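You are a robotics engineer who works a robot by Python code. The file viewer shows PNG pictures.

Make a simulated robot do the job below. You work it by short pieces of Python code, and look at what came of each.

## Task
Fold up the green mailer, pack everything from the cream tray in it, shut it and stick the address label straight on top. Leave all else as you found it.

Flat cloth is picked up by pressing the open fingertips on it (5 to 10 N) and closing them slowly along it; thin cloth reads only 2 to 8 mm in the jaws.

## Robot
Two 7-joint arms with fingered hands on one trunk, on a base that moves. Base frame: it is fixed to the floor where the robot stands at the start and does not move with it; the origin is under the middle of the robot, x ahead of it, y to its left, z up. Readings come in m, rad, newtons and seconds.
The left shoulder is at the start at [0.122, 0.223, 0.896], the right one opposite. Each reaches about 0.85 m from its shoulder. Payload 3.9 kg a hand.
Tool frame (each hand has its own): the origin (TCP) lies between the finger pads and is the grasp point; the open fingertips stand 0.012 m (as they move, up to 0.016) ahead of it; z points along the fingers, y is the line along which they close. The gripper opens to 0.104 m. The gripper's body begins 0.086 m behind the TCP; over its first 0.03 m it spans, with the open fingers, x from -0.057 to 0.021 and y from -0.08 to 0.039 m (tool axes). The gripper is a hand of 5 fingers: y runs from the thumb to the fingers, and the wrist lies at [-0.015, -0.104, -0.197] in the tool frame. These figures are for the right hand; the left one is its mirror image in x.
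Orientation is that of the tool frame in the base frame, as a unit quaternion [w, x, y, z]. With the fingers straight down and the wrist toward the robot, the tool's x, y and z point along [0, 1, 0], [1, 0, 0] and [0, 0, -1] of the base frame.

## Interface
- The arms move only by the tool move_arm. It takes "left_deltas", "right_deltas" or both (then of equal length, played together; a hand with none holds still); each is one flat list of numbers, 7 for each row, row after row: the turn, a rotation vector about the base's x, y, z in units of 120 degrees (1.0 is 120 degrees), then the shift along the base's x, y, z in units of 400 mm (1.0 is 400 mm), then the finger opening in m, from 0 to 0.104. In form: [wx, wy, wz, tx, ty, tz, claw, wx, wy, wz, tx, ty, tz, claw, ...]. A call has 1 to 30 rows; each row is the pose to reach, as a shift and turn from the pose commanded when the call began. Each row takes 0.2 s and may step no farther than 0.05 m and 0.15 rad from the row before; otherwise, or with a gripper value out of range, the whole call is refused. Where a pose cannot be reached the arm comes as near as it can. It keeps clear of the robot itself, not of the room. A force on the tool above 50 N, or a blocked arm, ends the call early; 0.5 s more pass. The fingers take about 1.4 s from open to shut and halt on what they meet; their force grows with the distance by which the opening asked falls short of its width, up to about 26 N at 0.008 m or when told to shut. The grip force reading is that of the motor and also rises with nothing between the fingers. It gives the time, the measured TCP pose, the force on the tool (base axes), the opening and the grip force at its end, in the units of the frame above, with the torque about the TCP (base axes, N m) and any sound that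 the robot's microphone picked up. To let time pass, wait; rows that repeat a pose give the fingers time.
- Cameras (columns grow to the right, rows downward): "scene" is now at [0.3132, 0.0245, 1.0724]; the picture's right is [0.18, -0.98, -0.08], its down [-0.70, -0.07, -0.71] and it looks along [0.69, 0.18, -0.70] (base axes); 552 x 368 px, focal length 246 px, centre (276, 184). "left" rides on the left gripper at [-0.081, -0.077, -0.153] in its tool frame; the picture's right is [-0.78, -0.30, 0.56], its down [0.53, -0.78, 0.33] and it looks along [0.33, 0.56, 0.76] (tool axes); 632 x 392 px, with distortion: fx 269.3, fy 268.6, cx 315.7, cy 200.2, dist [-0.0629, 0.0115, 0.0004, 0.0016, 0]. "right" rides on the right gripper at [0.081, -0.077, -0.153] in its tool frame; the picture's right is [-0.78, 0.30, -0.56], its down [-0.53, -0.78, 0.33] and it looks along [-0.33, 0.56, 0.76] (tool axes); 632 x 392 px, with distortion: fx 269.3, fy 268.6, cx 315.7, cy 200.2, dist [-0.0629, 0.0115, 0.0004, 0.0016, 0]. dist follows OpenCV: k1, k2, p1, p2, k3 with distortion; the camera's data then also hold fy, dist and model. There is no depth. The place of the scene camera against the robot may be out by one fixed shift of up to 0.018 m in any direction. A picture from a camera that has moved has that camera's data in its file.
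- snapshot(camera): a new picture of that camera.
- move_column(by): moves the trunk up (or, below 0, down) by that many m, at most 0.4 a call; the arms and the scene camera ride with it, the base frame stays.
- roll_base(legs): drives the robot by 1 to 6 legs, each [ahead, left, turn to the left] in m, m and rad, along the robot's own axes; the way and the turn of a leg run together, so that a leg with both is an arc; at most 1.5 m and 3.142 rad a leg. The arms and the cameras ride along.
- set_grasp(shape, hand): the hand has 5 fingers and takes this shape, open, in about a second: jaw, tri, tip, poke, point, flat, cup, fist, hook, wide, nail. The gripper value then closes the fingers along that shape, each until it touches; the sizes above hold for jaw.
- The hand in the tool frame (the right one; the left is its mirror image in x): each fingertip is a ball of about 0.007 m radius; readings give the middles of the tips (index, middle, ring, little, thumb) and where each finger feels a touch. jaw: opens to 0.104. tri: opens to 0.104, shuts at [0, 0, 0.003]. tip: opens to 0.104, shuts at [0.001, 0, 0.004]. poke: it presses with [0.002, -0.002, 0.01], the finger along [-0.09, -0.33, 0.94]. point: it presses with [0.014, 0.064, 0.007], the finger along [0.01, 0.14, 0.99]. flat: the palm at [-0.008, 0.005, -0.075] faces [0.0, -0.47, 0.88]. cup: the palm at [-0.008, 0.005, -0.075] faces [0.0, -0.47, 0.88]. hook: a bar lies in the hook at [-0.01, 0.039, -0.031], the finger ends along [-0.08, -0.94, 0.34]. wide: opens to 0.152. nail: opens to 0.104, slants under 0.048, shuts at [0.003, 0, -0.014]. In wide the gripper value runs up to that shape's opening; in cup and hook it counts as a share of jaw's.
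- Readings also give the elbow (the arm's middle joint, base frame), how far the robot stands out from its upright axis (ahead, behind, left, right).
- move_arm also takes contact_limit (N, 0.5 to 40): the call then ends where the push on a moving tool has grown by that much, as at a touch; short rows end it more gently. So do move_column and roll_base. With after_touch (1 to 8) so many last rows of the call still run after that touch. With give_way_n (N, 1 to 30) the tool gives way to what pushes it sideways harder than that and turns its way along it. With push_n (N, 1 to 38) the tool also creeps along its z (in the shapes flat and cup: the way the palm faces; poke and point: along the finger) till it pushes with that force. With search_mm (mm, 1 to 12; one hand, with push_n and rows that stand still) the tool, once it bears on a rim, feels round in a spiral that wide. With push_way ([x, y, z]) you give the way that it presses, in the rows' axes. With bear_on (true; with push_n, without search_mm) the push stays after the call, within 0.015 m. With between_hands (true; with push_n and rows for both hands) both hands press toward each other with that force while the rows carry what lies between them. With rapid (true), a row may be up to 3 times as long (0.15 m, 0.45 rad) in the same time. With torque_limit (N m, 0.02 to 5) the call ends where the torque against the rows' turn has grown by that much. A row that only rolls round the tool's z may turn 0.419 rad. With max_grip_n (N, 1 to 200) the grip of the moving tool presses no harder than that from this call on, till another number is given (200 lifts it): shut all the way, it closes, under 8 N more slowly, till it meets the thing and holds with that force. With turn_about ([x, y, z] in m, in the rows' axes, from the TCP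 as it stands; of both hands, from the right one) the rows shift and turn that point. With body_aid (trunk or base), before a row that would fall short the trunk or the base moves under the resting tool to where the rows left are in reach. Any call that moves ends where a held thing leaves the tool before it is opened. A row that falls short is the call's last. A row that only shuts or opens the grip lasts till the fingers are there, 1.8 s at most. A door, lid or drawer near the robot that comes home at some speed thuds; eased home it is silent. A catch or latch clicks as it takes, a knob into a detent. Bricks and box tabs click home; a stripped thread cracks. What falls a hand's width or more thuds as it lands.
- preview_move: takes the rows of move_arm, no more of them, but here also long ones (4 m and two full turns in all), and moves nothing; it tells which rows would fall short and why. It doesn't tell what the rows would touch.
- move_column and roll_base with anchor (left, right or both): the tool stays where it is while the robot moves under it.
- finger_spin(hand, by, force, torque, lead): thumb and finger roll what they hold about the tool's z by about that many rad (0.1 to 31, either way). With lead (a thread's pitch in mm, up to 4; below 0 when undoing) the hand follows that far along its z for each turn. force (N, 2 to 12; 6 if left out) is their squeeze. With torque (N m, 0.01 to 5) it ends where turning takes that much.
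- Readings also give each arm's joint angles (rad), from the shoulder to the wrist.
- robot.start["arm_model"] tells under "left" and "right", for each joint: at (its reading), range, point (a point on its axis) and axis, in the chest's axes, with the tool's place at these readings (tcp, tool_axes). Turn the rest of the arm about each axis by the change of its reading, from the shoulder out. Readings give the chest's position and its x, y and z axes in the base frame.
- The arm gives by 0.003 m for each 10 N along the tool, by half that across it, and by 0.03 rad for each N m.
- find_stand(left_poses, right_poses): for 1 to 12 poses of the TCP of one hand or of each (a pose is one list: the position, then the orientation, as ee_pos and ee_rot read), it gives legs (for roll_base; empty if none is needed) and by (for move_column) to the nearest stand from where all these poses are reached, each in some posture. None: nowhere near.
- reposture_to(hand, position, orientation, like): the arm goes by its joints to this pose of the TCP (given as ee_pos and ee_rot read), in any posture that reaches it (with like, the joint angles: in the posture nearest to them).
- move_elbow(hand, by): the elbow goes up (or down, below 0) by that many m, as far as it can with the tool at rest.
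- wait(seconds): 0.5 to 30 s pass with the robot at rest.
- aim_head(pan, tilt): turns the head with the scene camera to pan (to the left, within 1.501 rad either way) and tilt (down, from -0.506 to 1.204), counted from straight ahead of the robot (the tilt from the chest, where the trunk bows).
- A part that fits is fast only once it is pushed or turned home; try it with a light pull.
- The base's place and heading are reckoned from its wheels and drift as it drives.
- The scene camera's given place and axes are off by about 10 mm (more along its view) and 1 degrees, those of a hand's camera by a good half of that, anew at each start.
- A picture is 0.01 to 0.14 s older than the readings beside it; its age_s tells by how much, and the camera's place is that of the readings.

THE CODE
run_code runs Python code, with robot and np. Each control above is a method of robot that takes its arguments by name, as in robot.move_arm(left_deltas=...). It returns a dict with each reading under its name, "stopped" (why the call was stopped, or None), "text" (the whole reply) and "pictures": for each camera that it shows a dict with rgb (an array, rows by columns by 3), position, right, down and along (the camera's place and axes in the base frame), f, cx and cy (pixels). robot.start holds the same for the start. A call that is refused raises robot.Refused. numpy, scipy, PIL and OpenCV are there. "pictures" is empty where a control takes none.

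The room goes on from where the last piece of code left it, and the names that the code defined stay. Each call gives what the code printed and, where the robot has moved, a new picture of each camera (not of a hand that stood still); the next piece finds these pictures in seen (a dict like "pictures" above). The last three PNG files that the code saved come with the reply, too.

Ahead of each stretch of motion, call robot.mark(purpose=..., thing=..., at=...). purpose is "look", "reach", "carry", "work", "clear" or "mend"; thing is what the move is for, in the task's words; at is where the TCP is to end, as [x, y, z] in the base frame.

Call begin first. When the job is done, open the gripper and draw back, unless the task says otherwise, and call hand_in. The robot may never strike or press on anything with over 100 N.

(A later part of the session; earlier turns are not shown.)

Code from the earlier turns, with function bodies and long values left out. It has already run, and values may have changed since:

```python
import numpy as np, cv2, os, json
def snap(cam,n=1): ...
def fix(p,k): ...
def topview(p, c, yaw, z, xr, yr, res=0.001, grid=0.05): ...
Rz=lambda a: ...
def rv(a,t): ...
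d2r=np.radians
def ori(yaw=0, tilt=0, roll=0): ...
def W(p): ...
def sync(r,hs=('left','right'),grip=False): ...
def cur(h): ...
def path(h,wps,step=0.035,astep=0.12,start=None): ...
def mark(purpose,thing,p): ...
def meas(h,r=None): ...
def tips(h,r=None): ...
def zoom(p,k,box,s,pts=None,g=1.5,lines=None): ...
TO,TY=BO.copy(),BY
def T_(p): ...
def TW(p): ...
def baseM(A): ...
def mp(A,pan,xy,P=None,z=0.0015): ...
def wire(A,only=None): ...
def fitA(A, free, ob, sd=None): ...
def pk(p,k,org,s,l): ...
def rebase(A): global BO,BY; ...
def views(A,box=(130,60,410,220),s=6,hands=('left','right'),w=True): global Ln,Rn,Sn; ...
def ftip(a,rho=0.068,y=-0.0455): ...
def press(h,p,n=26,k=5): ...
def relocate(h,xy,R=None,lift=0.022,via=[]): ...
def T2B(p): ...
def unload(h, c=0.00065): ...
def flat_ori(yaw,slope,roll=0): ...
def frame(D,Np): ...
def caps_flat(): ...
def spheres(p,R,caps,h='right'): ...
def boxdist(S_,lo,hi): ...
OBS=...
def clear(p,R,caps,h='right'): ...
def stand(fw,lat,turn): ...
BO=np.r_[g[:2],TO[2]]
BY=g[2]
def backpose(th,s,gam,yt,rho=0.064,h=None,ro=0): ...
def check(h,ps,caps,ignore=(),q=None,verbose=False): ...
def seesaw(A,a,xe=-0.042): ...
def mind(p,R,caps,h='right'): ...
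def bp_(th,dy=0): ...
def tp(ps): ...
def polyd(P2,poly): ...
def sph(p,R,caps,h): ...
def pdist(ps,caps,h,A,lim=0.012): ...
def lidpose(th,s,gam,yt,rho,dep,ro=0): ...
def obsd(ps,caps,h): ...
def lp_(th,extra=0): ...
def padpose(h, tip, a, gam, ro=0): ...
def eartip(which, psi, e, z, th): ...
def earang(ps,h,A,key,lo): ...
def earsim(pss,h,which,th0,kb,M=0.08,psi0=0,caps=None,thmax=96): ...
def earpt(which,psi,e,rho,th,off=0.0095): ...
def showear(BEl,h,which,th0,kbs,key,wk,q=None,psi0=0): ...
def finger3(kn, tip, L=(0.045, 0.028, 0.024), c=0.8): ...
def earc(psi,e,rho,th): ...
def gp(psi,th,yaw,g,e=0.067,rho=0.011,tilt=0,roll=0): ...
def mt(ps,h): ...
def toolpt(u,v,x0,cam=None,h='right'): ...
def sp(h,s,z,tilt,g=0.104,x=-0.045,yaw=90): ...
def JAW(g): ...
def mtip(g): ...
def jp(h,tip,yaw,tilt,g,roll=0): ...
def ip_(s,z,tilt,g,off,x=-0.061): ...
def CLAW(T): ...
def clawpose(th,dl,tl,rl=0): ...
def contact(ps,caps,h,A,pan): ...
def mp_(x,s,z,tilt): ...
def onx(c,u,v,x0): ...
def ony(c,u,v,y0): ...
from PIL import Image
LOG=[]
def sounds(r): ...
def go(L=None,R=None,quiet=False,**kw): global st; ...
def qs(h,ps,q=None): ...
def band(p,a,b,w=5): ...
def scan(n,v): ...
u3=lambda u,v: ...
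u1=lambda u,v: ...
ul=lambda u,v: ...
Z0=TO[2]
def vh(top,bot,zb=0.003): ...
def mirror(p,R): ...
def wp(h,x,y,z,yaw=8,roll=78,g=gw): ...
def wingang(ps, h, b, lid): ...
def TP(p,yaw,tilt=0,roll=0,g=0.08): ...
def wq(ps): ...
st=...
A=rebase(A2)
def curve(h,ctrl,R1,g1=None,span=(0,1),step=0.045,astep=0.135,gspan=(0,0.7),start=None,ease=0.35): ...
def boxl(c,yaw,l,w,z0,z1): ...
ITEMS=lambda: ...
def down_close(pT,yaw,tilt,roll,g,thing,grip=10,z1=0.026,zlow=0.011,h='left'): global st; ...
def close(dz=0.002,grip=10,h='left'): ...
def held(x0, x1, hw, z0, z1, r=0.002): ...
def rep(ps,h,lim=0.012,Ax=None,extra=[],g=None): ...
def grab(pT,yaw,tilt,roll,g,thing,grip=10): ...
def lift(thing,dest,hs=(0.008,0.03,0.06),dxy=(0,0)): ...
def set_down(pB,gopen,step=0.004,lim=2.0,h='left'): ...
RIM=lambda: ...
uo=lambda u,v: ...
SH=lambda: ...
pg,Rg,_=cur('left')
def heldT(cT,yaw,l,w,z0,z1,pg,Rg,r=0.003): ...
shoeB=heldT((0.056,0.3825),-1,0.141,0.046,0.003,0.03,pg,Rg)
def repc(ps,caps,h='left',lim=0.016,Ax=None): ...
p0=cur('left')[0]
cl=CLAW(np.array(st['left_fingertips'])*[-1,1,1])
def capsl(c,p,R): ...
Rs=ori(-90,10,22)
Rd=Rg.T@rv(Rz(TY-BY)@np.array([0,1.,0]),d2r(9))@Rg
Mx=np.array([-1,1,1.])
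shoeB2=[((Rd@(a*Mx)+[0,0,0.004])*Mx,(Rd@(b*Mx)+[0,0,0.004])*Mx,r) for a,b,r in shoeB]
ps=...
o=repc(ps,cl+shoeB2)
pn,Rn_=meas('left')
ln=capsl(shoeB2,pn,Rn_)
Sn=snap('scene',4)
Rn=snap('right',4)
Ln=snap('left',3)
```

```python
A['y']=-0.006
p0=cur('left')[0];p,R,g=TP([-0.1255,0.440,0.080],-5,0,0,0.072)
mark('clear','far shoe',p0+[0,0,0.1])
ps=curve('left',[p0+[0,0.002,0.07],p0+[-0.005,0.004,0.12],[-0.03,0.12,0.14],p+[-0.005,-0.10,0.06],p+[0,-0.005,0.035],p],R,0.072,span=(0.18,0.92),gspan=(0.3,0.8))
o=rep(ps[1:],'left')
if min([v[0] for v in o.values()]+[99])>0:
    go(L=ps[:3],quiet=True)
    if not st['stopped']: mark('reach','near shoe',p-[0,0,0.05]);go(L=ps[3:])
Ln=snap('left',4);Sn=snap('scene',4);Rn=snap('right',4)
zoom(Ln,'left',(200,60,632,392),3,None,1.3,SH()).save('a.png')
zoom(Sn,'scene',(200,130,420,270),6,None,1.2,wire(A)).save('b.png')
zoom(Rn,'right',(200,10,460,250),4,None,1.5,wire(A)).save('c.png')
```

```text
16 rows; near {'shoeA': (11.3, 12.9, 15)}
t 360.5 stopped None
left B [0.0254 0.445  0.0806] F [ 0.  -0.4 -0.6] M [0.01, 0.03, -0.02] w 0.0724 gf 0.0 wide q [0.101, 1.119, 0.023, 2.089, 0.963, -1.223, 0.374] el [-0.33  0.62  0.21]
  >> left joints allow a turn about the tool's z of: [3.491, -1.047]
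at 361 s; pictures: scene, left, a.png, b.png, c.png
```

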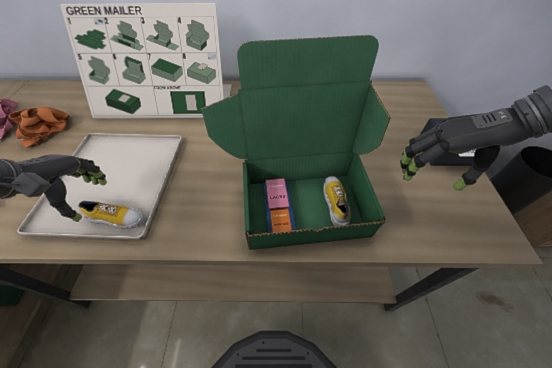

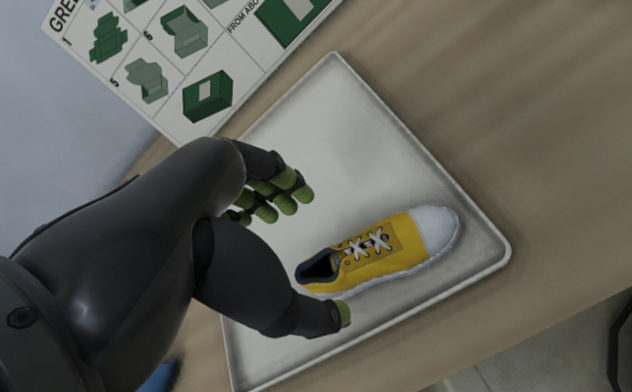

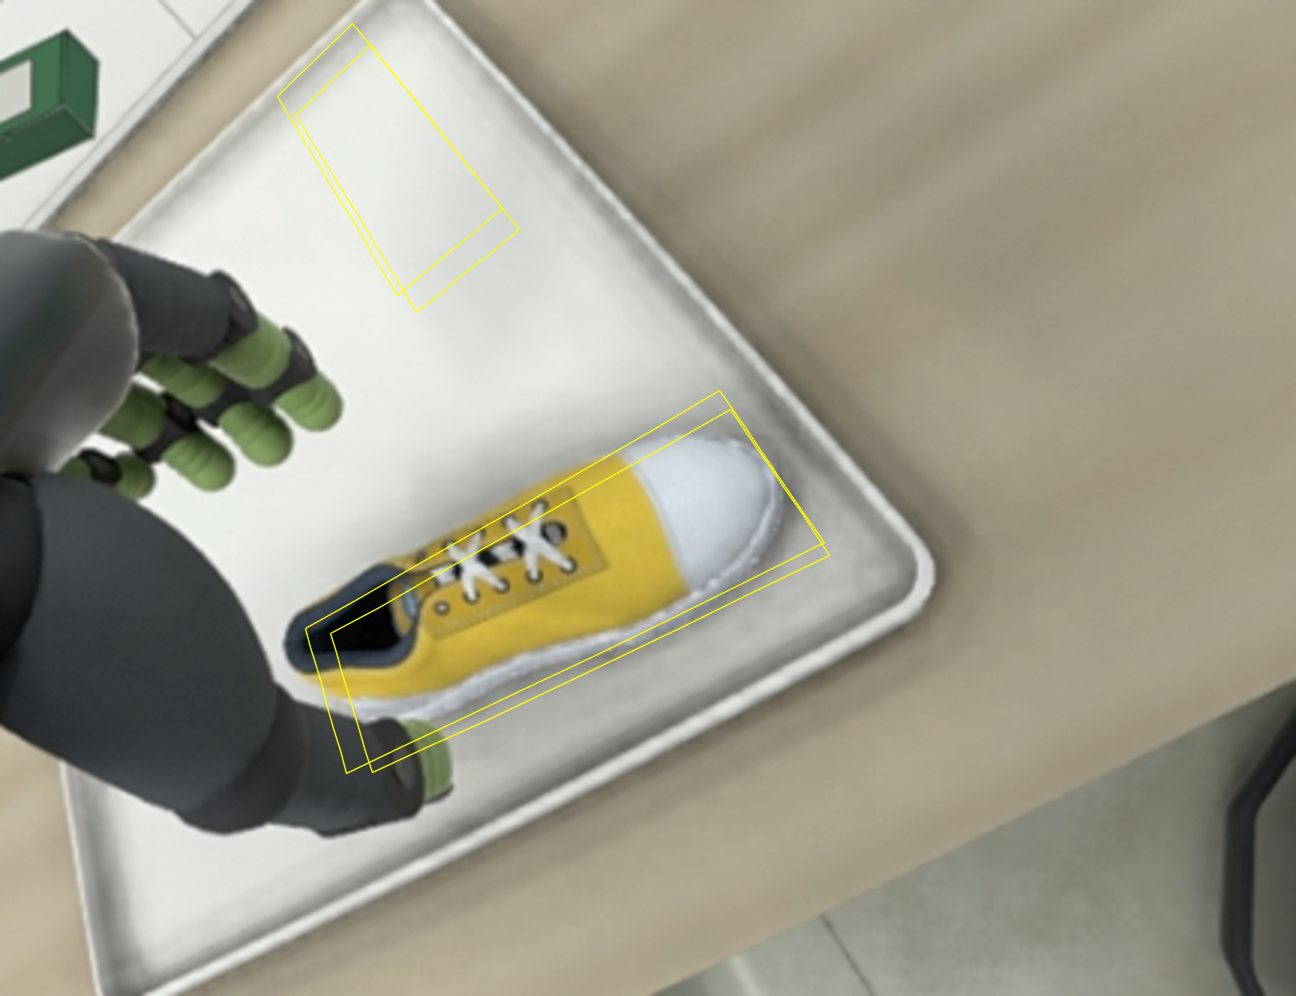

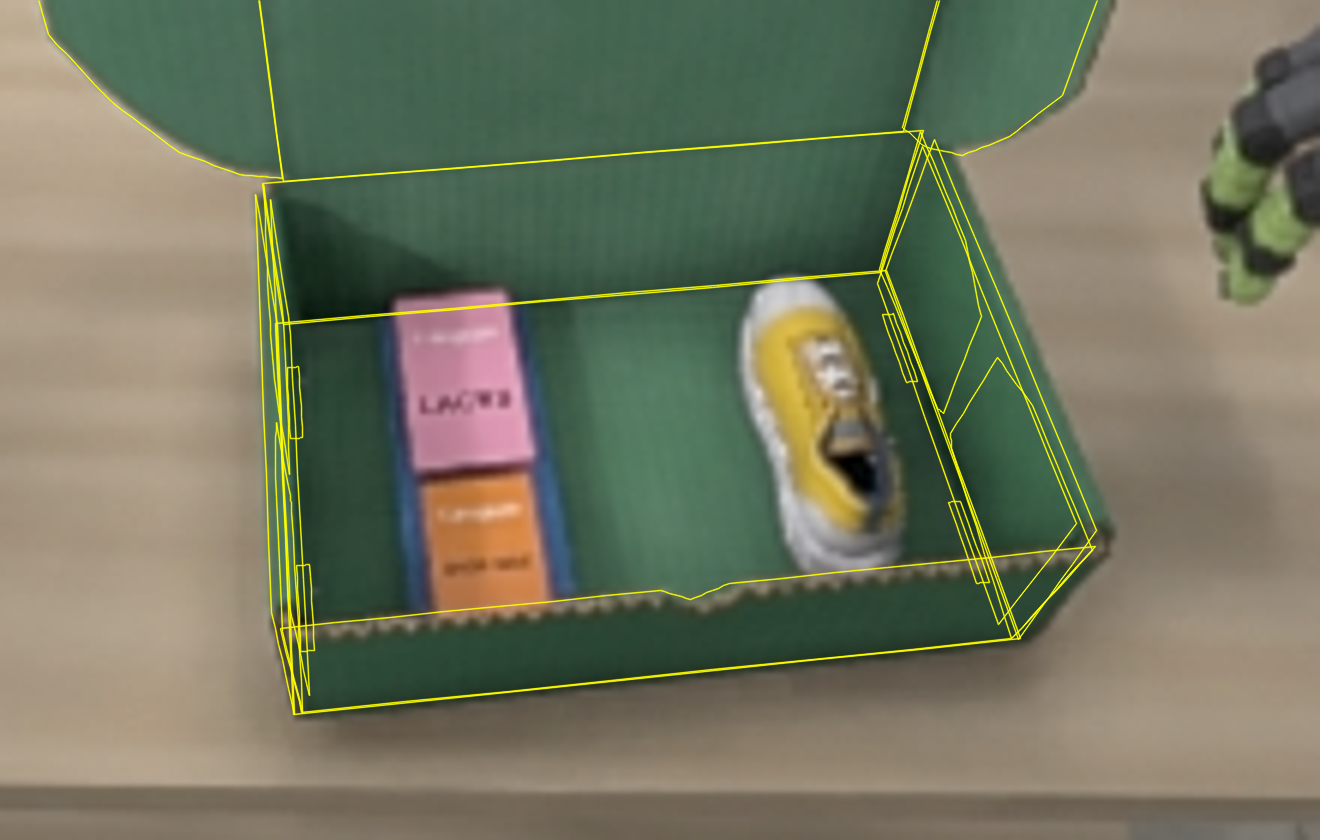

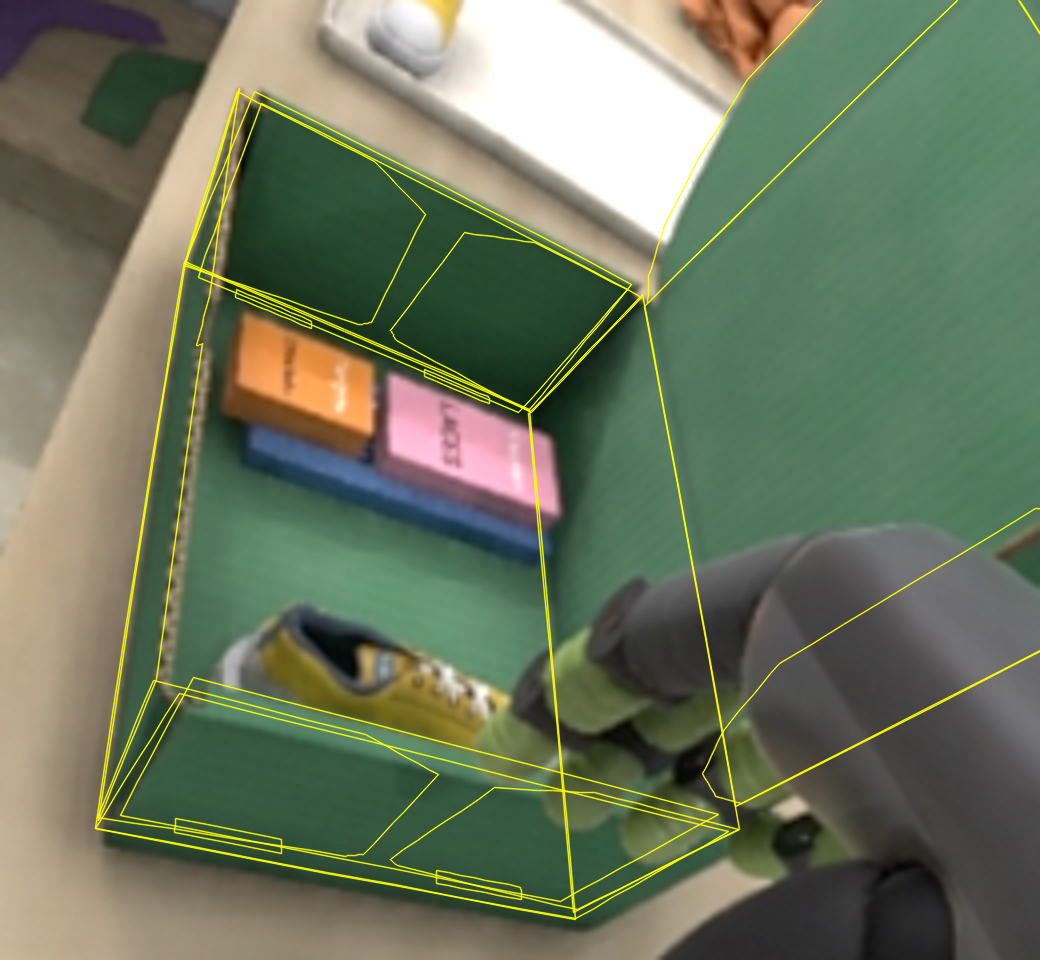

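```python
ob=pk(Sn,'scene',(200,130),6,[(300,718,'base',(-.087,.133)),(1032,643,'base',(-.087,-.133)),(700,605,'f',(-.159,0)),(890,272,'base',(.087,-.1257)),(303,322,'base',(.087,.1257))])
ob+=pk(Rn,'right',(200,10),4,[(105,843,'base',(-.087,-.133)),(585,930,'base',(.087,-.133)),(648,305,'b',(.169,.13))])
A=rebase(fitA(A,['x','y','yaw'],ob))
Image.fromarray(topview(fix(Sn,'scene'),BO,BY,Z0+0.012,(-0.11,0.11),(-0.15,0.15),res=0.0003,grid=0.025)).save('a.png')
Image.fromarray(topview(fix(Rn,'right'),BO,BY,Z0+0.012,(-0.11,0.11),(-0.15,0.15),res=0.0003,grid=0.025)).save('b.png')
Image.fromarray(topview(fix(Ln,'left'),TO,TY,Z0+0.012,(-0.19,-0.06),(0.32,0.52),res=0.0002,grid=0.025)).save('c.png');print(T_(fix(Ln,'left')['position']))
```

```text
{'x': 0.0012, 'y': -0.0102, 'yaw': 0.0588} res [ 0.9 -1.3 -0.3 -1.5  0.5 -1.7 -1.8 -0.6 -0.  -0.5 -1.6  0.  -1.3  0.2 -0.6 -0.8]
box in table frame [-0.0936 -0.0167  0.    ] 6.89
[-0.2058  0.364   0.227 ]
at 361 s; pictures: a.png, b.png, c.png
```

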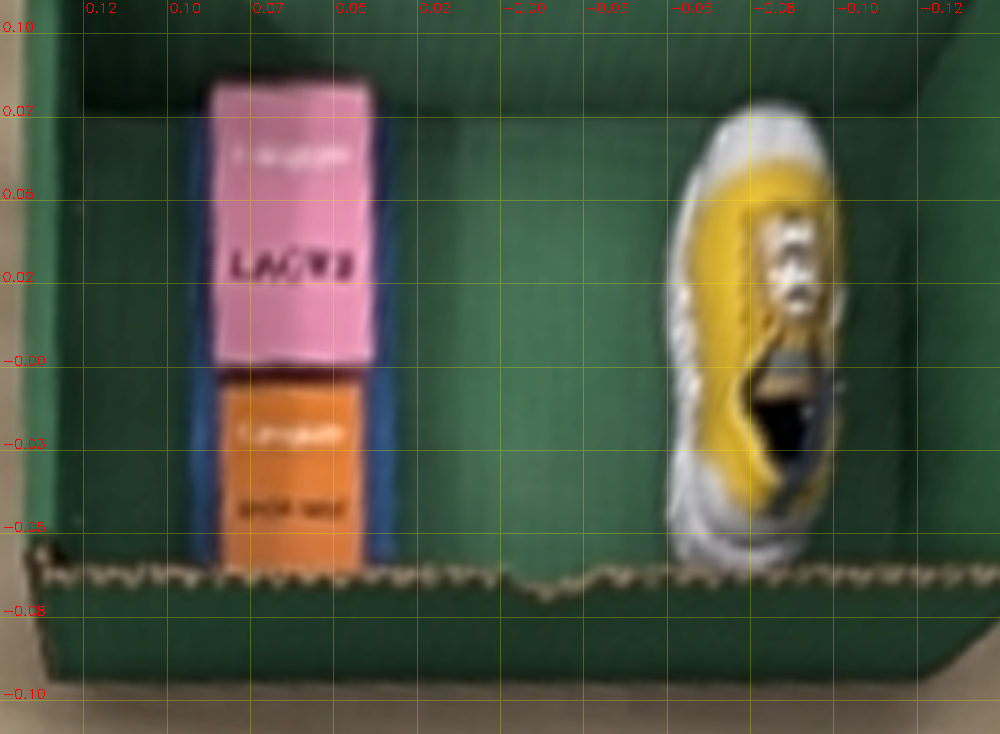

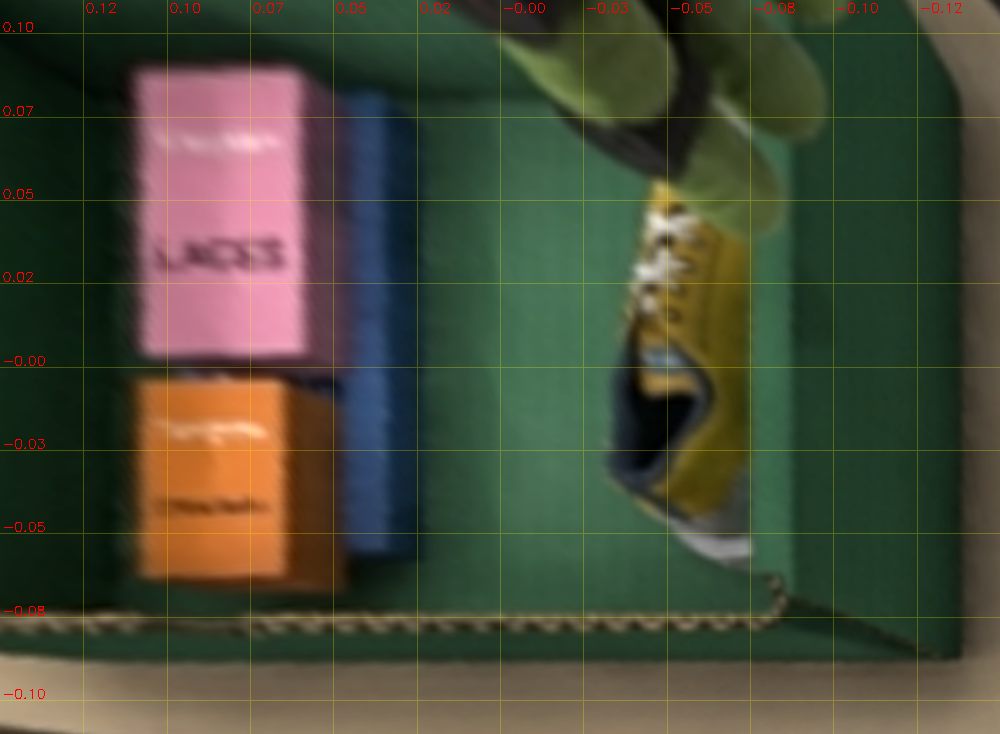

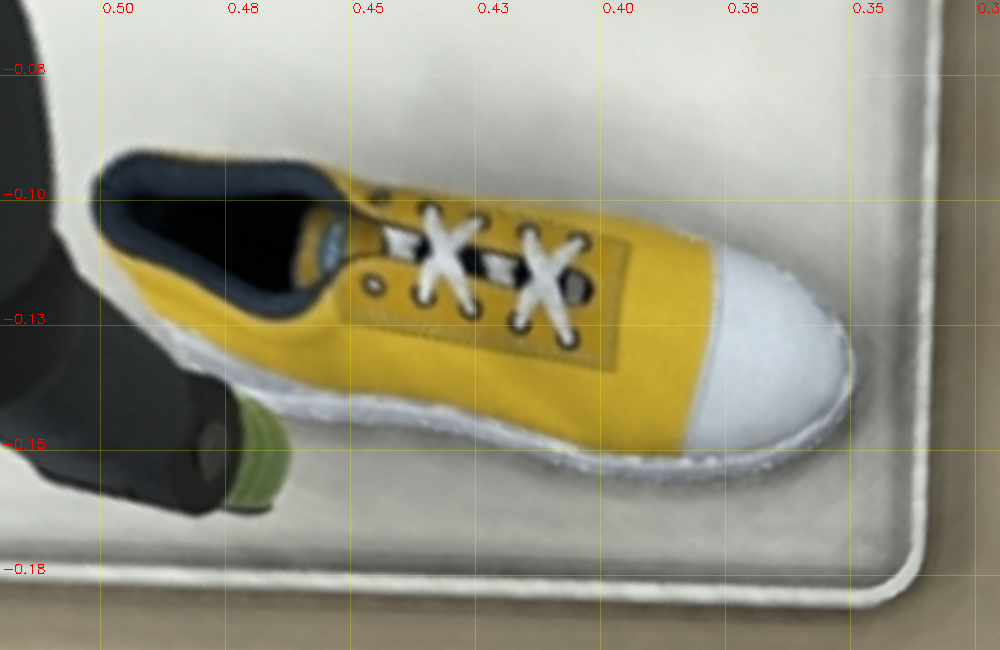

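```python
sync(st,['left']);p,R,g=TP([-0.1255,0.434,0.048],-5.3,0,7,0.068)
mark('reach','near shoe',p-[0,0,0.032]);go(L=path('left',[(p,R,g)],step=0.04),quiet=True)
grab([-0.1255,0.434,0.0155],-5.3,0,7,0.066,'near shoe',grip=14)
print([T_(W(t)).round(4).tolist() for t in tips('left')])
pg,Rg,_=cur('left');shoeA=heldT((-0.1275,0.419),84.7,0.141,0.047,0.003,0.03,pg,Rg)
Ln=snap('left',3);zoom(Ln,'left',(200,60,632,392),3,None,1.3,capsl(shoeA,pg,Rg)).save('a.png')
```

```text
None [-0.127   0.4356  0.0138] [0.0, 0.0, 0.6] [[-0.0097, 0.0439, 0.0107], None, None, None, None]
None [-0.1268  0.4358  0.014 ] w 0.0379 gf 15.0 [0.4, 0.7, 1.1] [[-0.0068, 0.0203, 0.0048], [0.0113, 0.018, 0.0037], [0.0268, 0.0159, 0.0], None, [-0.0012, -0.0221, 0.003]]
[[-0.1029, 0.4276, 0.0093], [-0.1026, 0.4446, 0.0119], [-0.1017, 0.4616, 0.0167], [-0.0804, 0.4725, 0.0314], [-0.1539, 0.4379, 0.0112]]
at 364 s; pictures: scene, left, a.png
```

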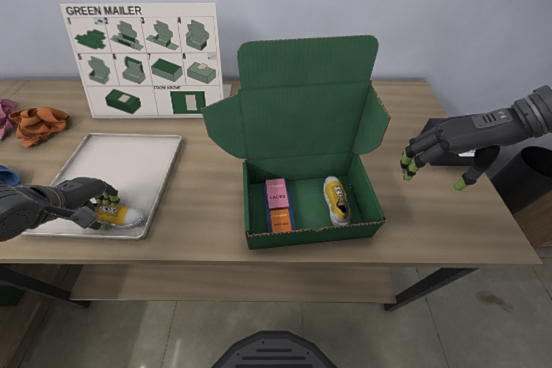

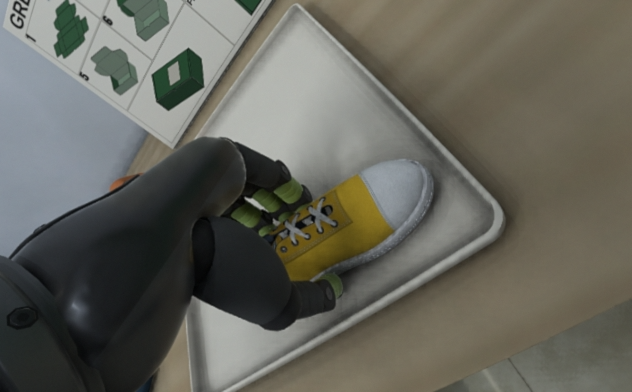

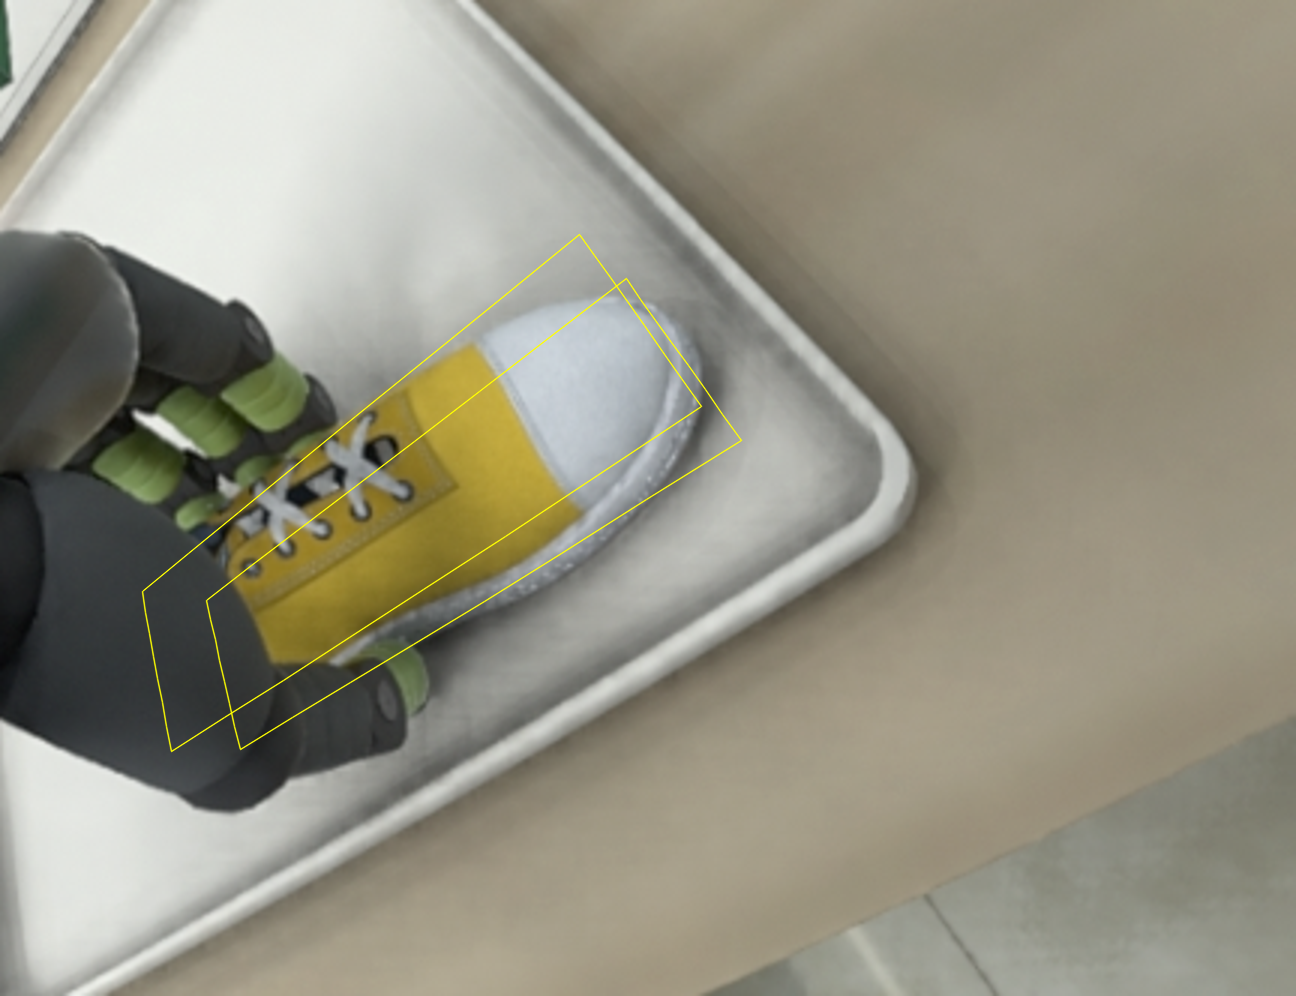

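```python
OBS.pop('shoeA',None)
if lift('near shoe',[0.025,-0.008,0.013],hs=(0.010,0.035,0.07)):
    Rs=ori(-90,0,7);p0=cur('left')[0];cl=CLAW(np.array(st['left_fingertips'])*[-1,1,1]);print(np.array(st['left_fingertips']).round(3))
    ps=curve('left',[p0+[0,-0.02,0.045],[0.0,0.30,0.14],[0.0,0.14,0.138],[0.02,-0.008,0.14],[0.024,-0.008,0.09],[0.025,-0.008,0.045]],Rs,0.0,span=(0.0,0.75),ease=0.35,step=0.042)
    o=repc(ps,cl+shoeA)
    if min([v[0] for v in o.values()]+[99])>4: go(L=ps)
pn,Rn_=meas('left');ln=capsl(shoeA,pn,Rn_)
Sn=snap('scene',4);Rn=snap('right',4);Ln=snap('left',3)
zoom(Sn,'scene',(200,130,420,270),6,None,1.2,ln).save('a.png')
zoom(Rn,'right',(200,10,460,250),4,None,1.5,ln).save('b.png')
zoom(Ln,'left',(130,30,530,392),3,None,1.5,ln).save('c.png')
```

```text
None w 0.0362 gf 13.4 [0.1, 0.3, -0.3] [[-0.0077, 0.0208, 0.0034], [0.0112, 0.019, 0.0047], [0.0274, 0.0169, 0.0002], None, [-0.0018, -0.0218, 0.0034]]
[[-0.006  0.024  0.004]
 [ 0.011  0.023  0.004]
 [ 0.027  0.022 -0.   ]
 [ 0.044  0.039 -0.013]
 [-0.001 -0.027  0.003]]
16 rows; near {'b': (10.6, 18.0, 15), 'lid': (14.8, 22.0, 14)}
t 369.9 stopped None
left B [ 0.0272 -0.0077  0.0423] F [-0.1  0.3 -0.2] M [0.01, -0.02, 0.02] w 0.0359 gf 14.5 wide q [0.951, 0.148, -0.939, 1.515, 1.004, -1.295, -0.506] el [-0.13  0.35  0.15]
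  >> left_touch: [[-0.0069, 0.0197, 0.0043], [0.0108, 0.018, 0.0032], [0.0267, 0.0172, 0.0002], -, [-0.0005, -0.0218, 0.0028]]
  >> left joints allow a turn about the tool's z of: [1.745, -1.92]
at 370 s; pictures: scene, left, a.png, b.png, c.png
```

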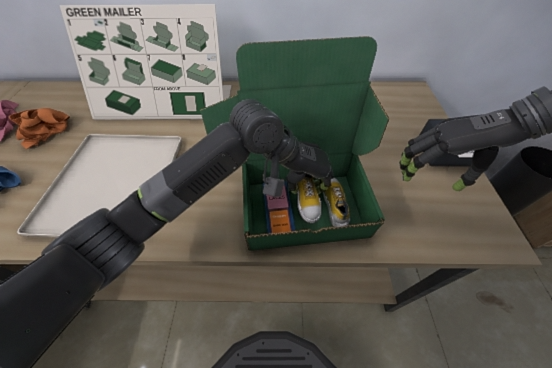

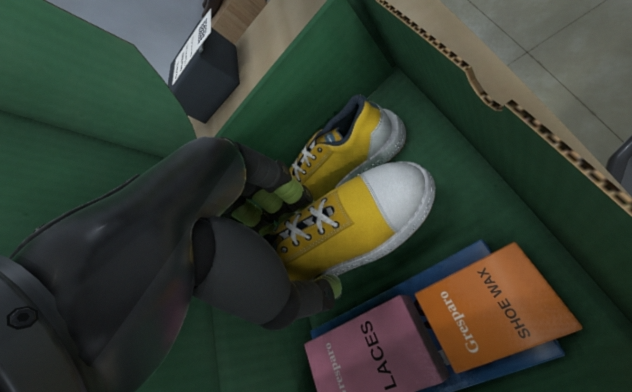

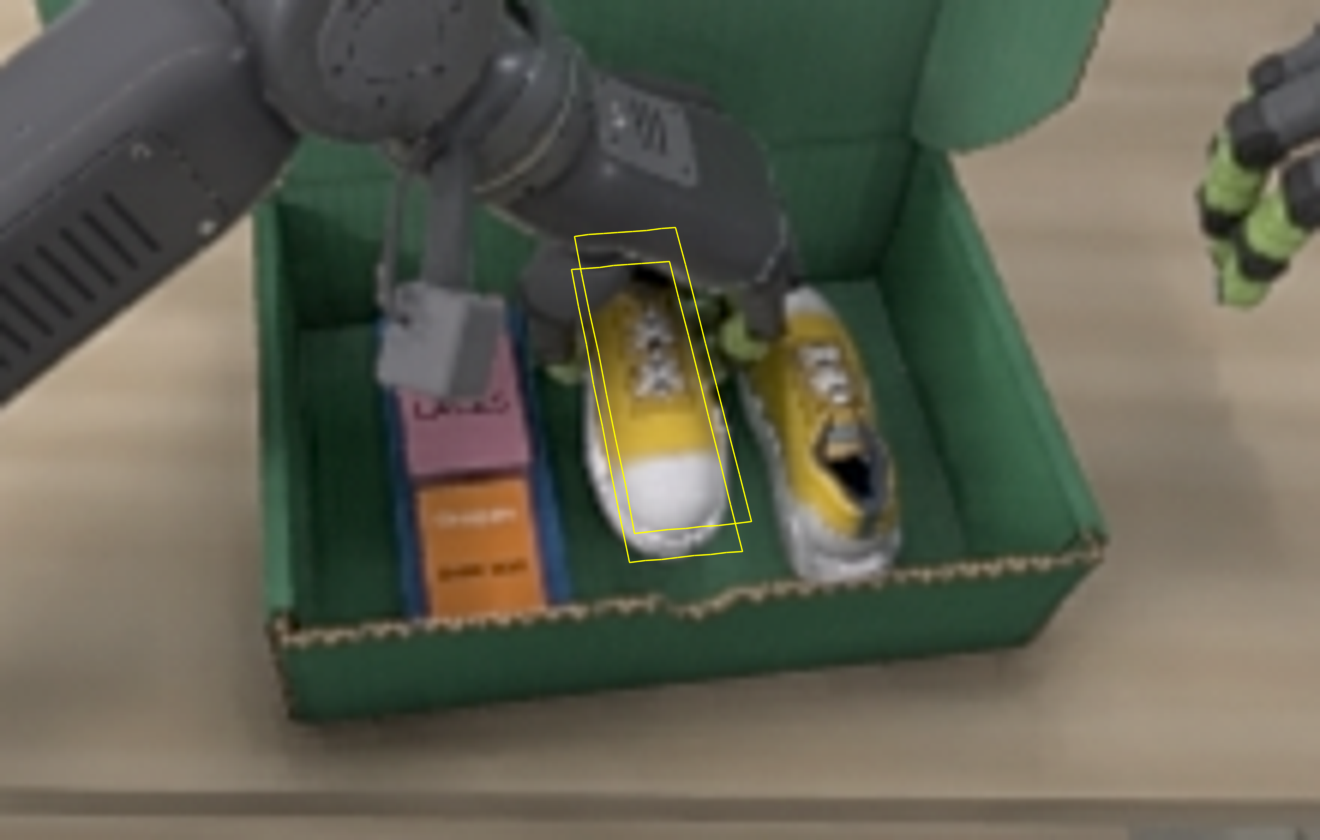

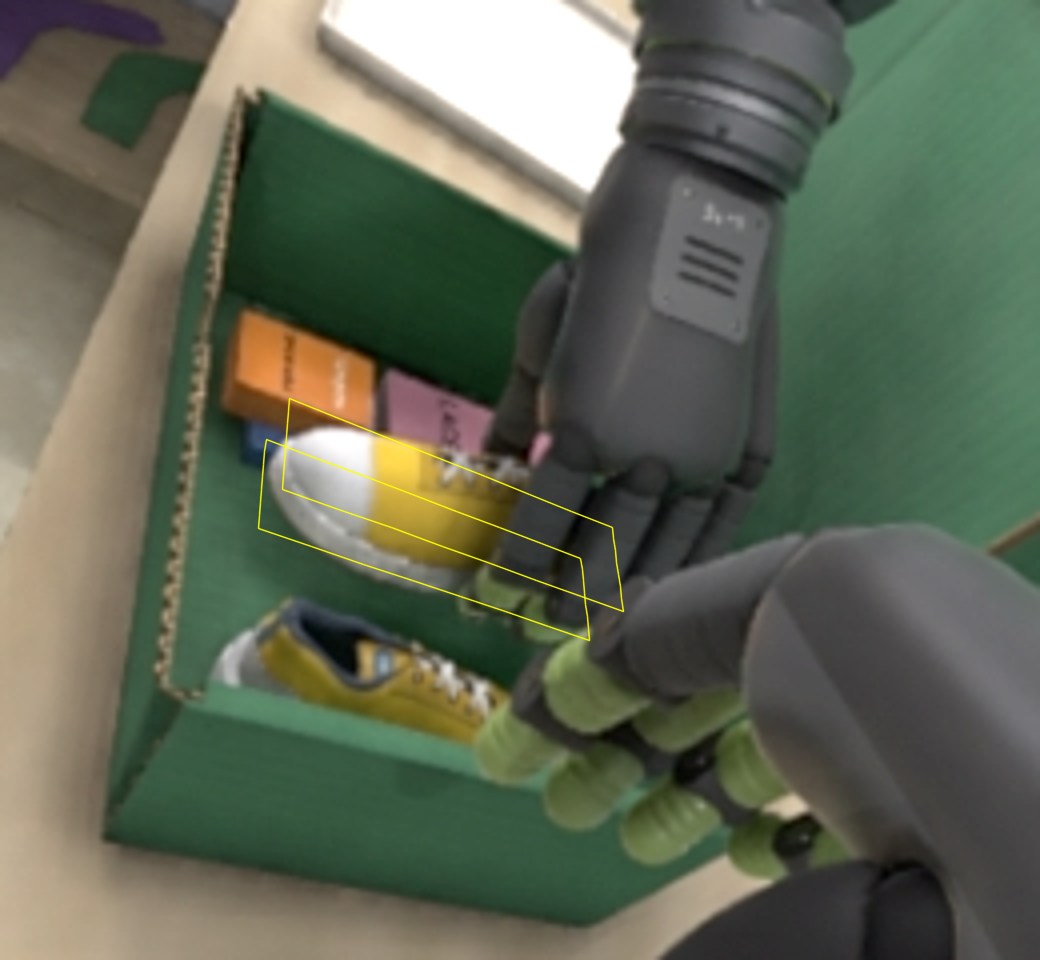

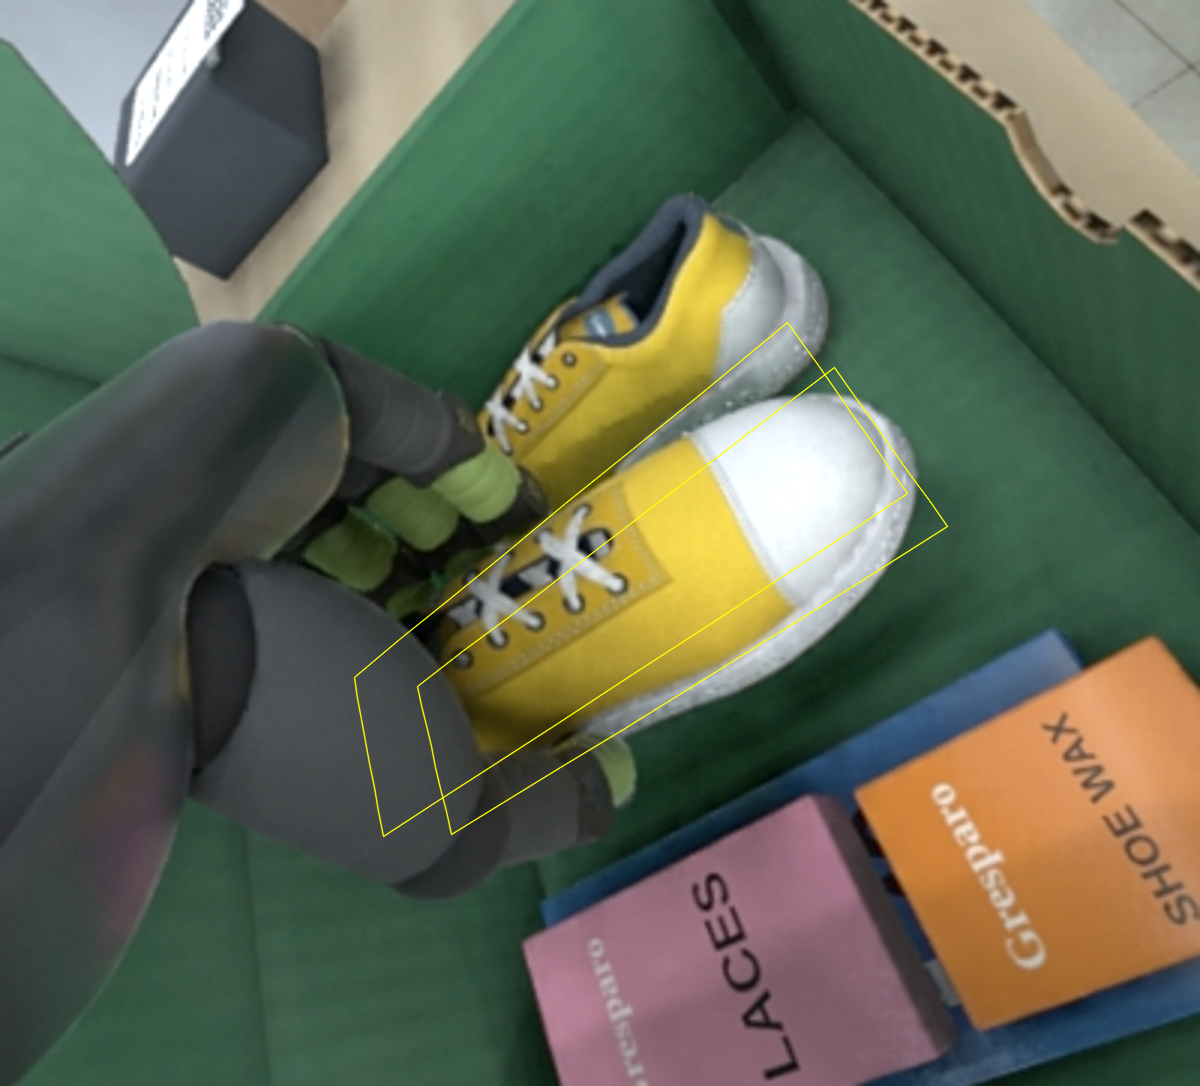

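```python
mark('carry','shoe',[0.025,-0.008,0.0125])
sync(st,['left']);p,R,g=cur('left');print(p,g)
go(L=path('left',[([0.025,-0.008,0.0125],None,None)],step=0.004),contact_limit=3.0,quiet=True)
print(st['stopped'],meas('left')[0].round(4),st['left_contact_force'],st['left_grip_width'],st.get('left_touch'))
views(A,box=(200,130,420,270),hands=('left',))
```

```text
[ 0.0272 -0.0077  0.0423] 0.0
!! off left 0.0042 0.003
None [ 0.0222 -0.0093  0.0154] [1.0, 0.4, 0.0] 0.0352 [[-0.0058, 0.0189, 0.0044], [0.0104, 0.0177, 0.0036], [0.0271, 0.0168, 0.0005], None, [0.0002, -0.022, 0.0031]]
at 372 s; pictures: scene, left, a.png, b.png
```

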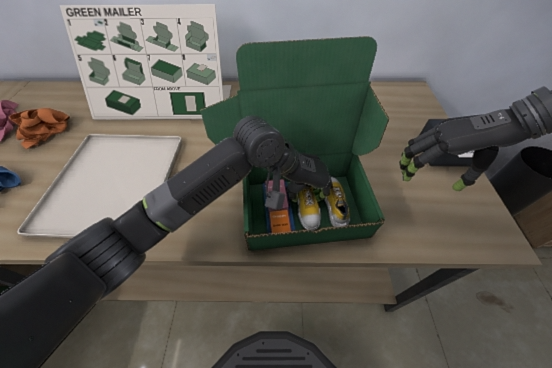

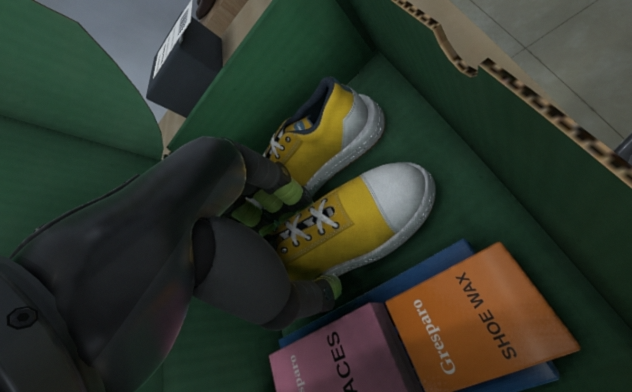

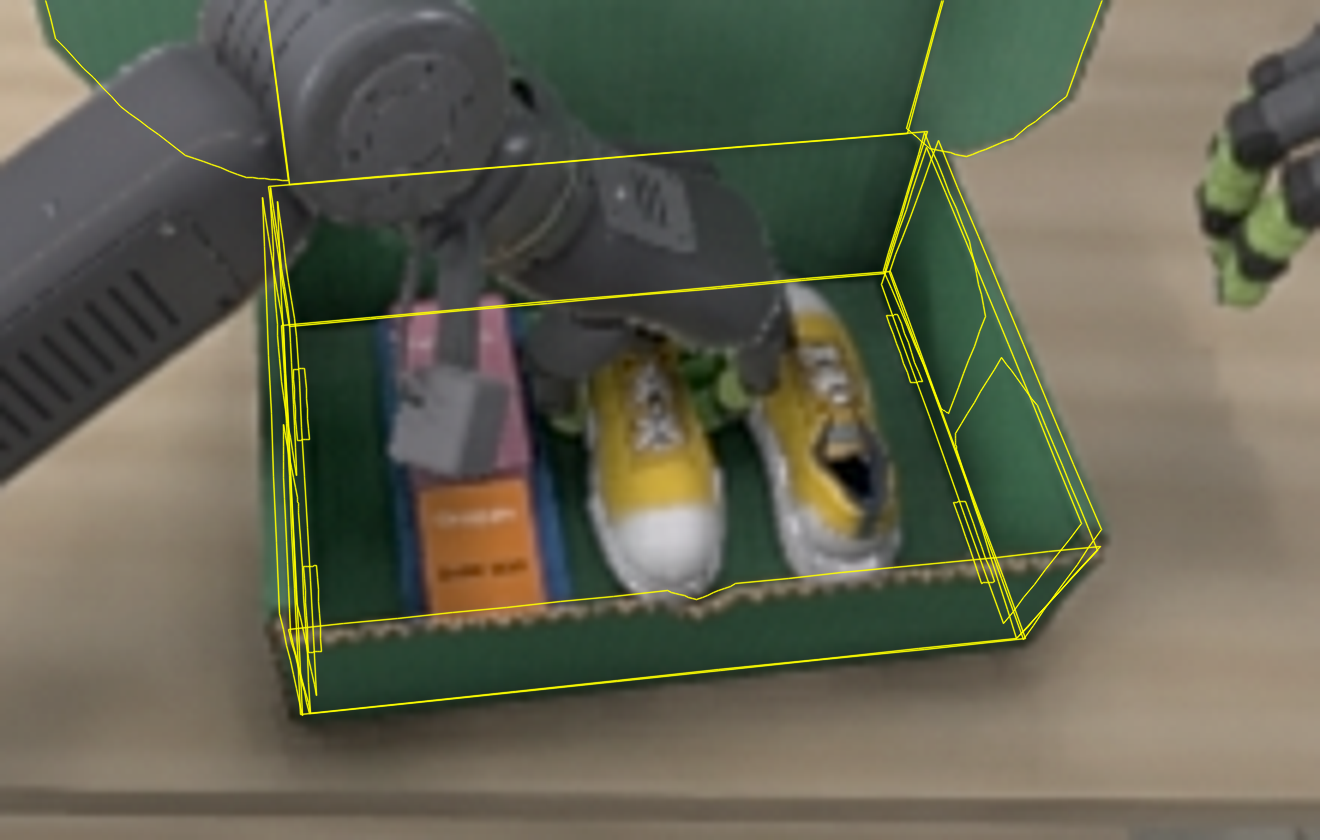

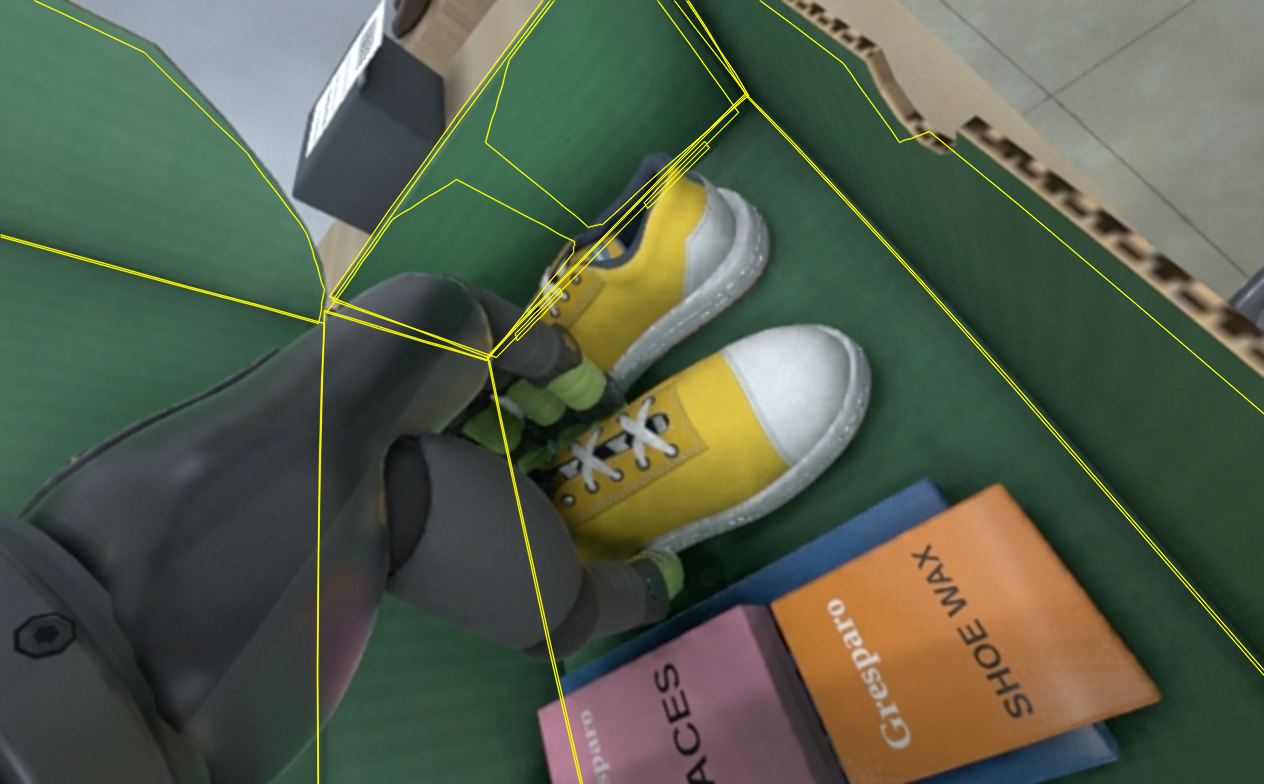

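```python
for l in LOG[-6:]:
    print([s for s in l.split('\n') if s.startswith(('left_contact','left_ee_pos'))])
print(tips('left').round(4))
```

```text
['left_ee_pos: [0.3081, 0.597, 0.831]', 'left_contact_force: [-0.2, -0.9, -0.1]']
['left_ee_pos: [0.3074, 0.5977, 0.796]', 'left_contact_force: [0.0, 0.0, 0.6]']
['left_ee_pos: [0.3075, 0.5979, 0.7962]', 'left_contact_force: [0.4, 0.7, 1.1]']
['left_ee_pos: [0.3083, 0.5992, 0.8663]', 'left_contact_force: [0.1, 0.3, -0.3]']
['left_ee_pos: [0.5306, 0.1945, 0.8245]', 'left_contact_force: [-0.2, 0.2, -0.2]']
['left_ee_pos: [0.527, 0.1908, 0.7976]', 'left_contact_force: [1.0, 0.4, 0.0]']
[[ 0.0179 -0.033   0.0108]
 [ 0.0337 -0.0323  0.0128]
 [ 0.0494 -0.0311  0.0187]
 [ 0.0637 -0.0444  0.0321]
 [ 0.0223  0.019   0.0127]]
at 372 s; pictures: none, as the robot has not moved
```

```python
p,R,g=cur('left')
go(L=[(p+[0,0,-0.002],R,0.0),(p+[0,0,-0.002],R,0.046)],quiet=True)
print(st['stopped'],meas('left')[0].round(4),st['left_contact_force'],st['left_grip_width'],st.get('left_touch'))
print(tips('left').round(4))
sync(st,['left'])
views(A,box=(200,130,420,270),hands=('left',),w=False)
```

```text
None [ 0.0233 -0.0079  0.0132] [-0.1, 1.6, 3.5] 0.0457 [[-0.0093, 0.0308, 0.0117], None, None, None, None]
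[[ 0.0184 -0.038   0.0084]
 [ 0.0349 -0.0369  0.0107]
 [ 0.0501 -0.0361  0.0166]
 [ 0.0646 -0.0426  0.0311]
 [ 0.0232  0.0245  0.0097]]
at 374 s; pictures: scene, left, a.png, b.png
```

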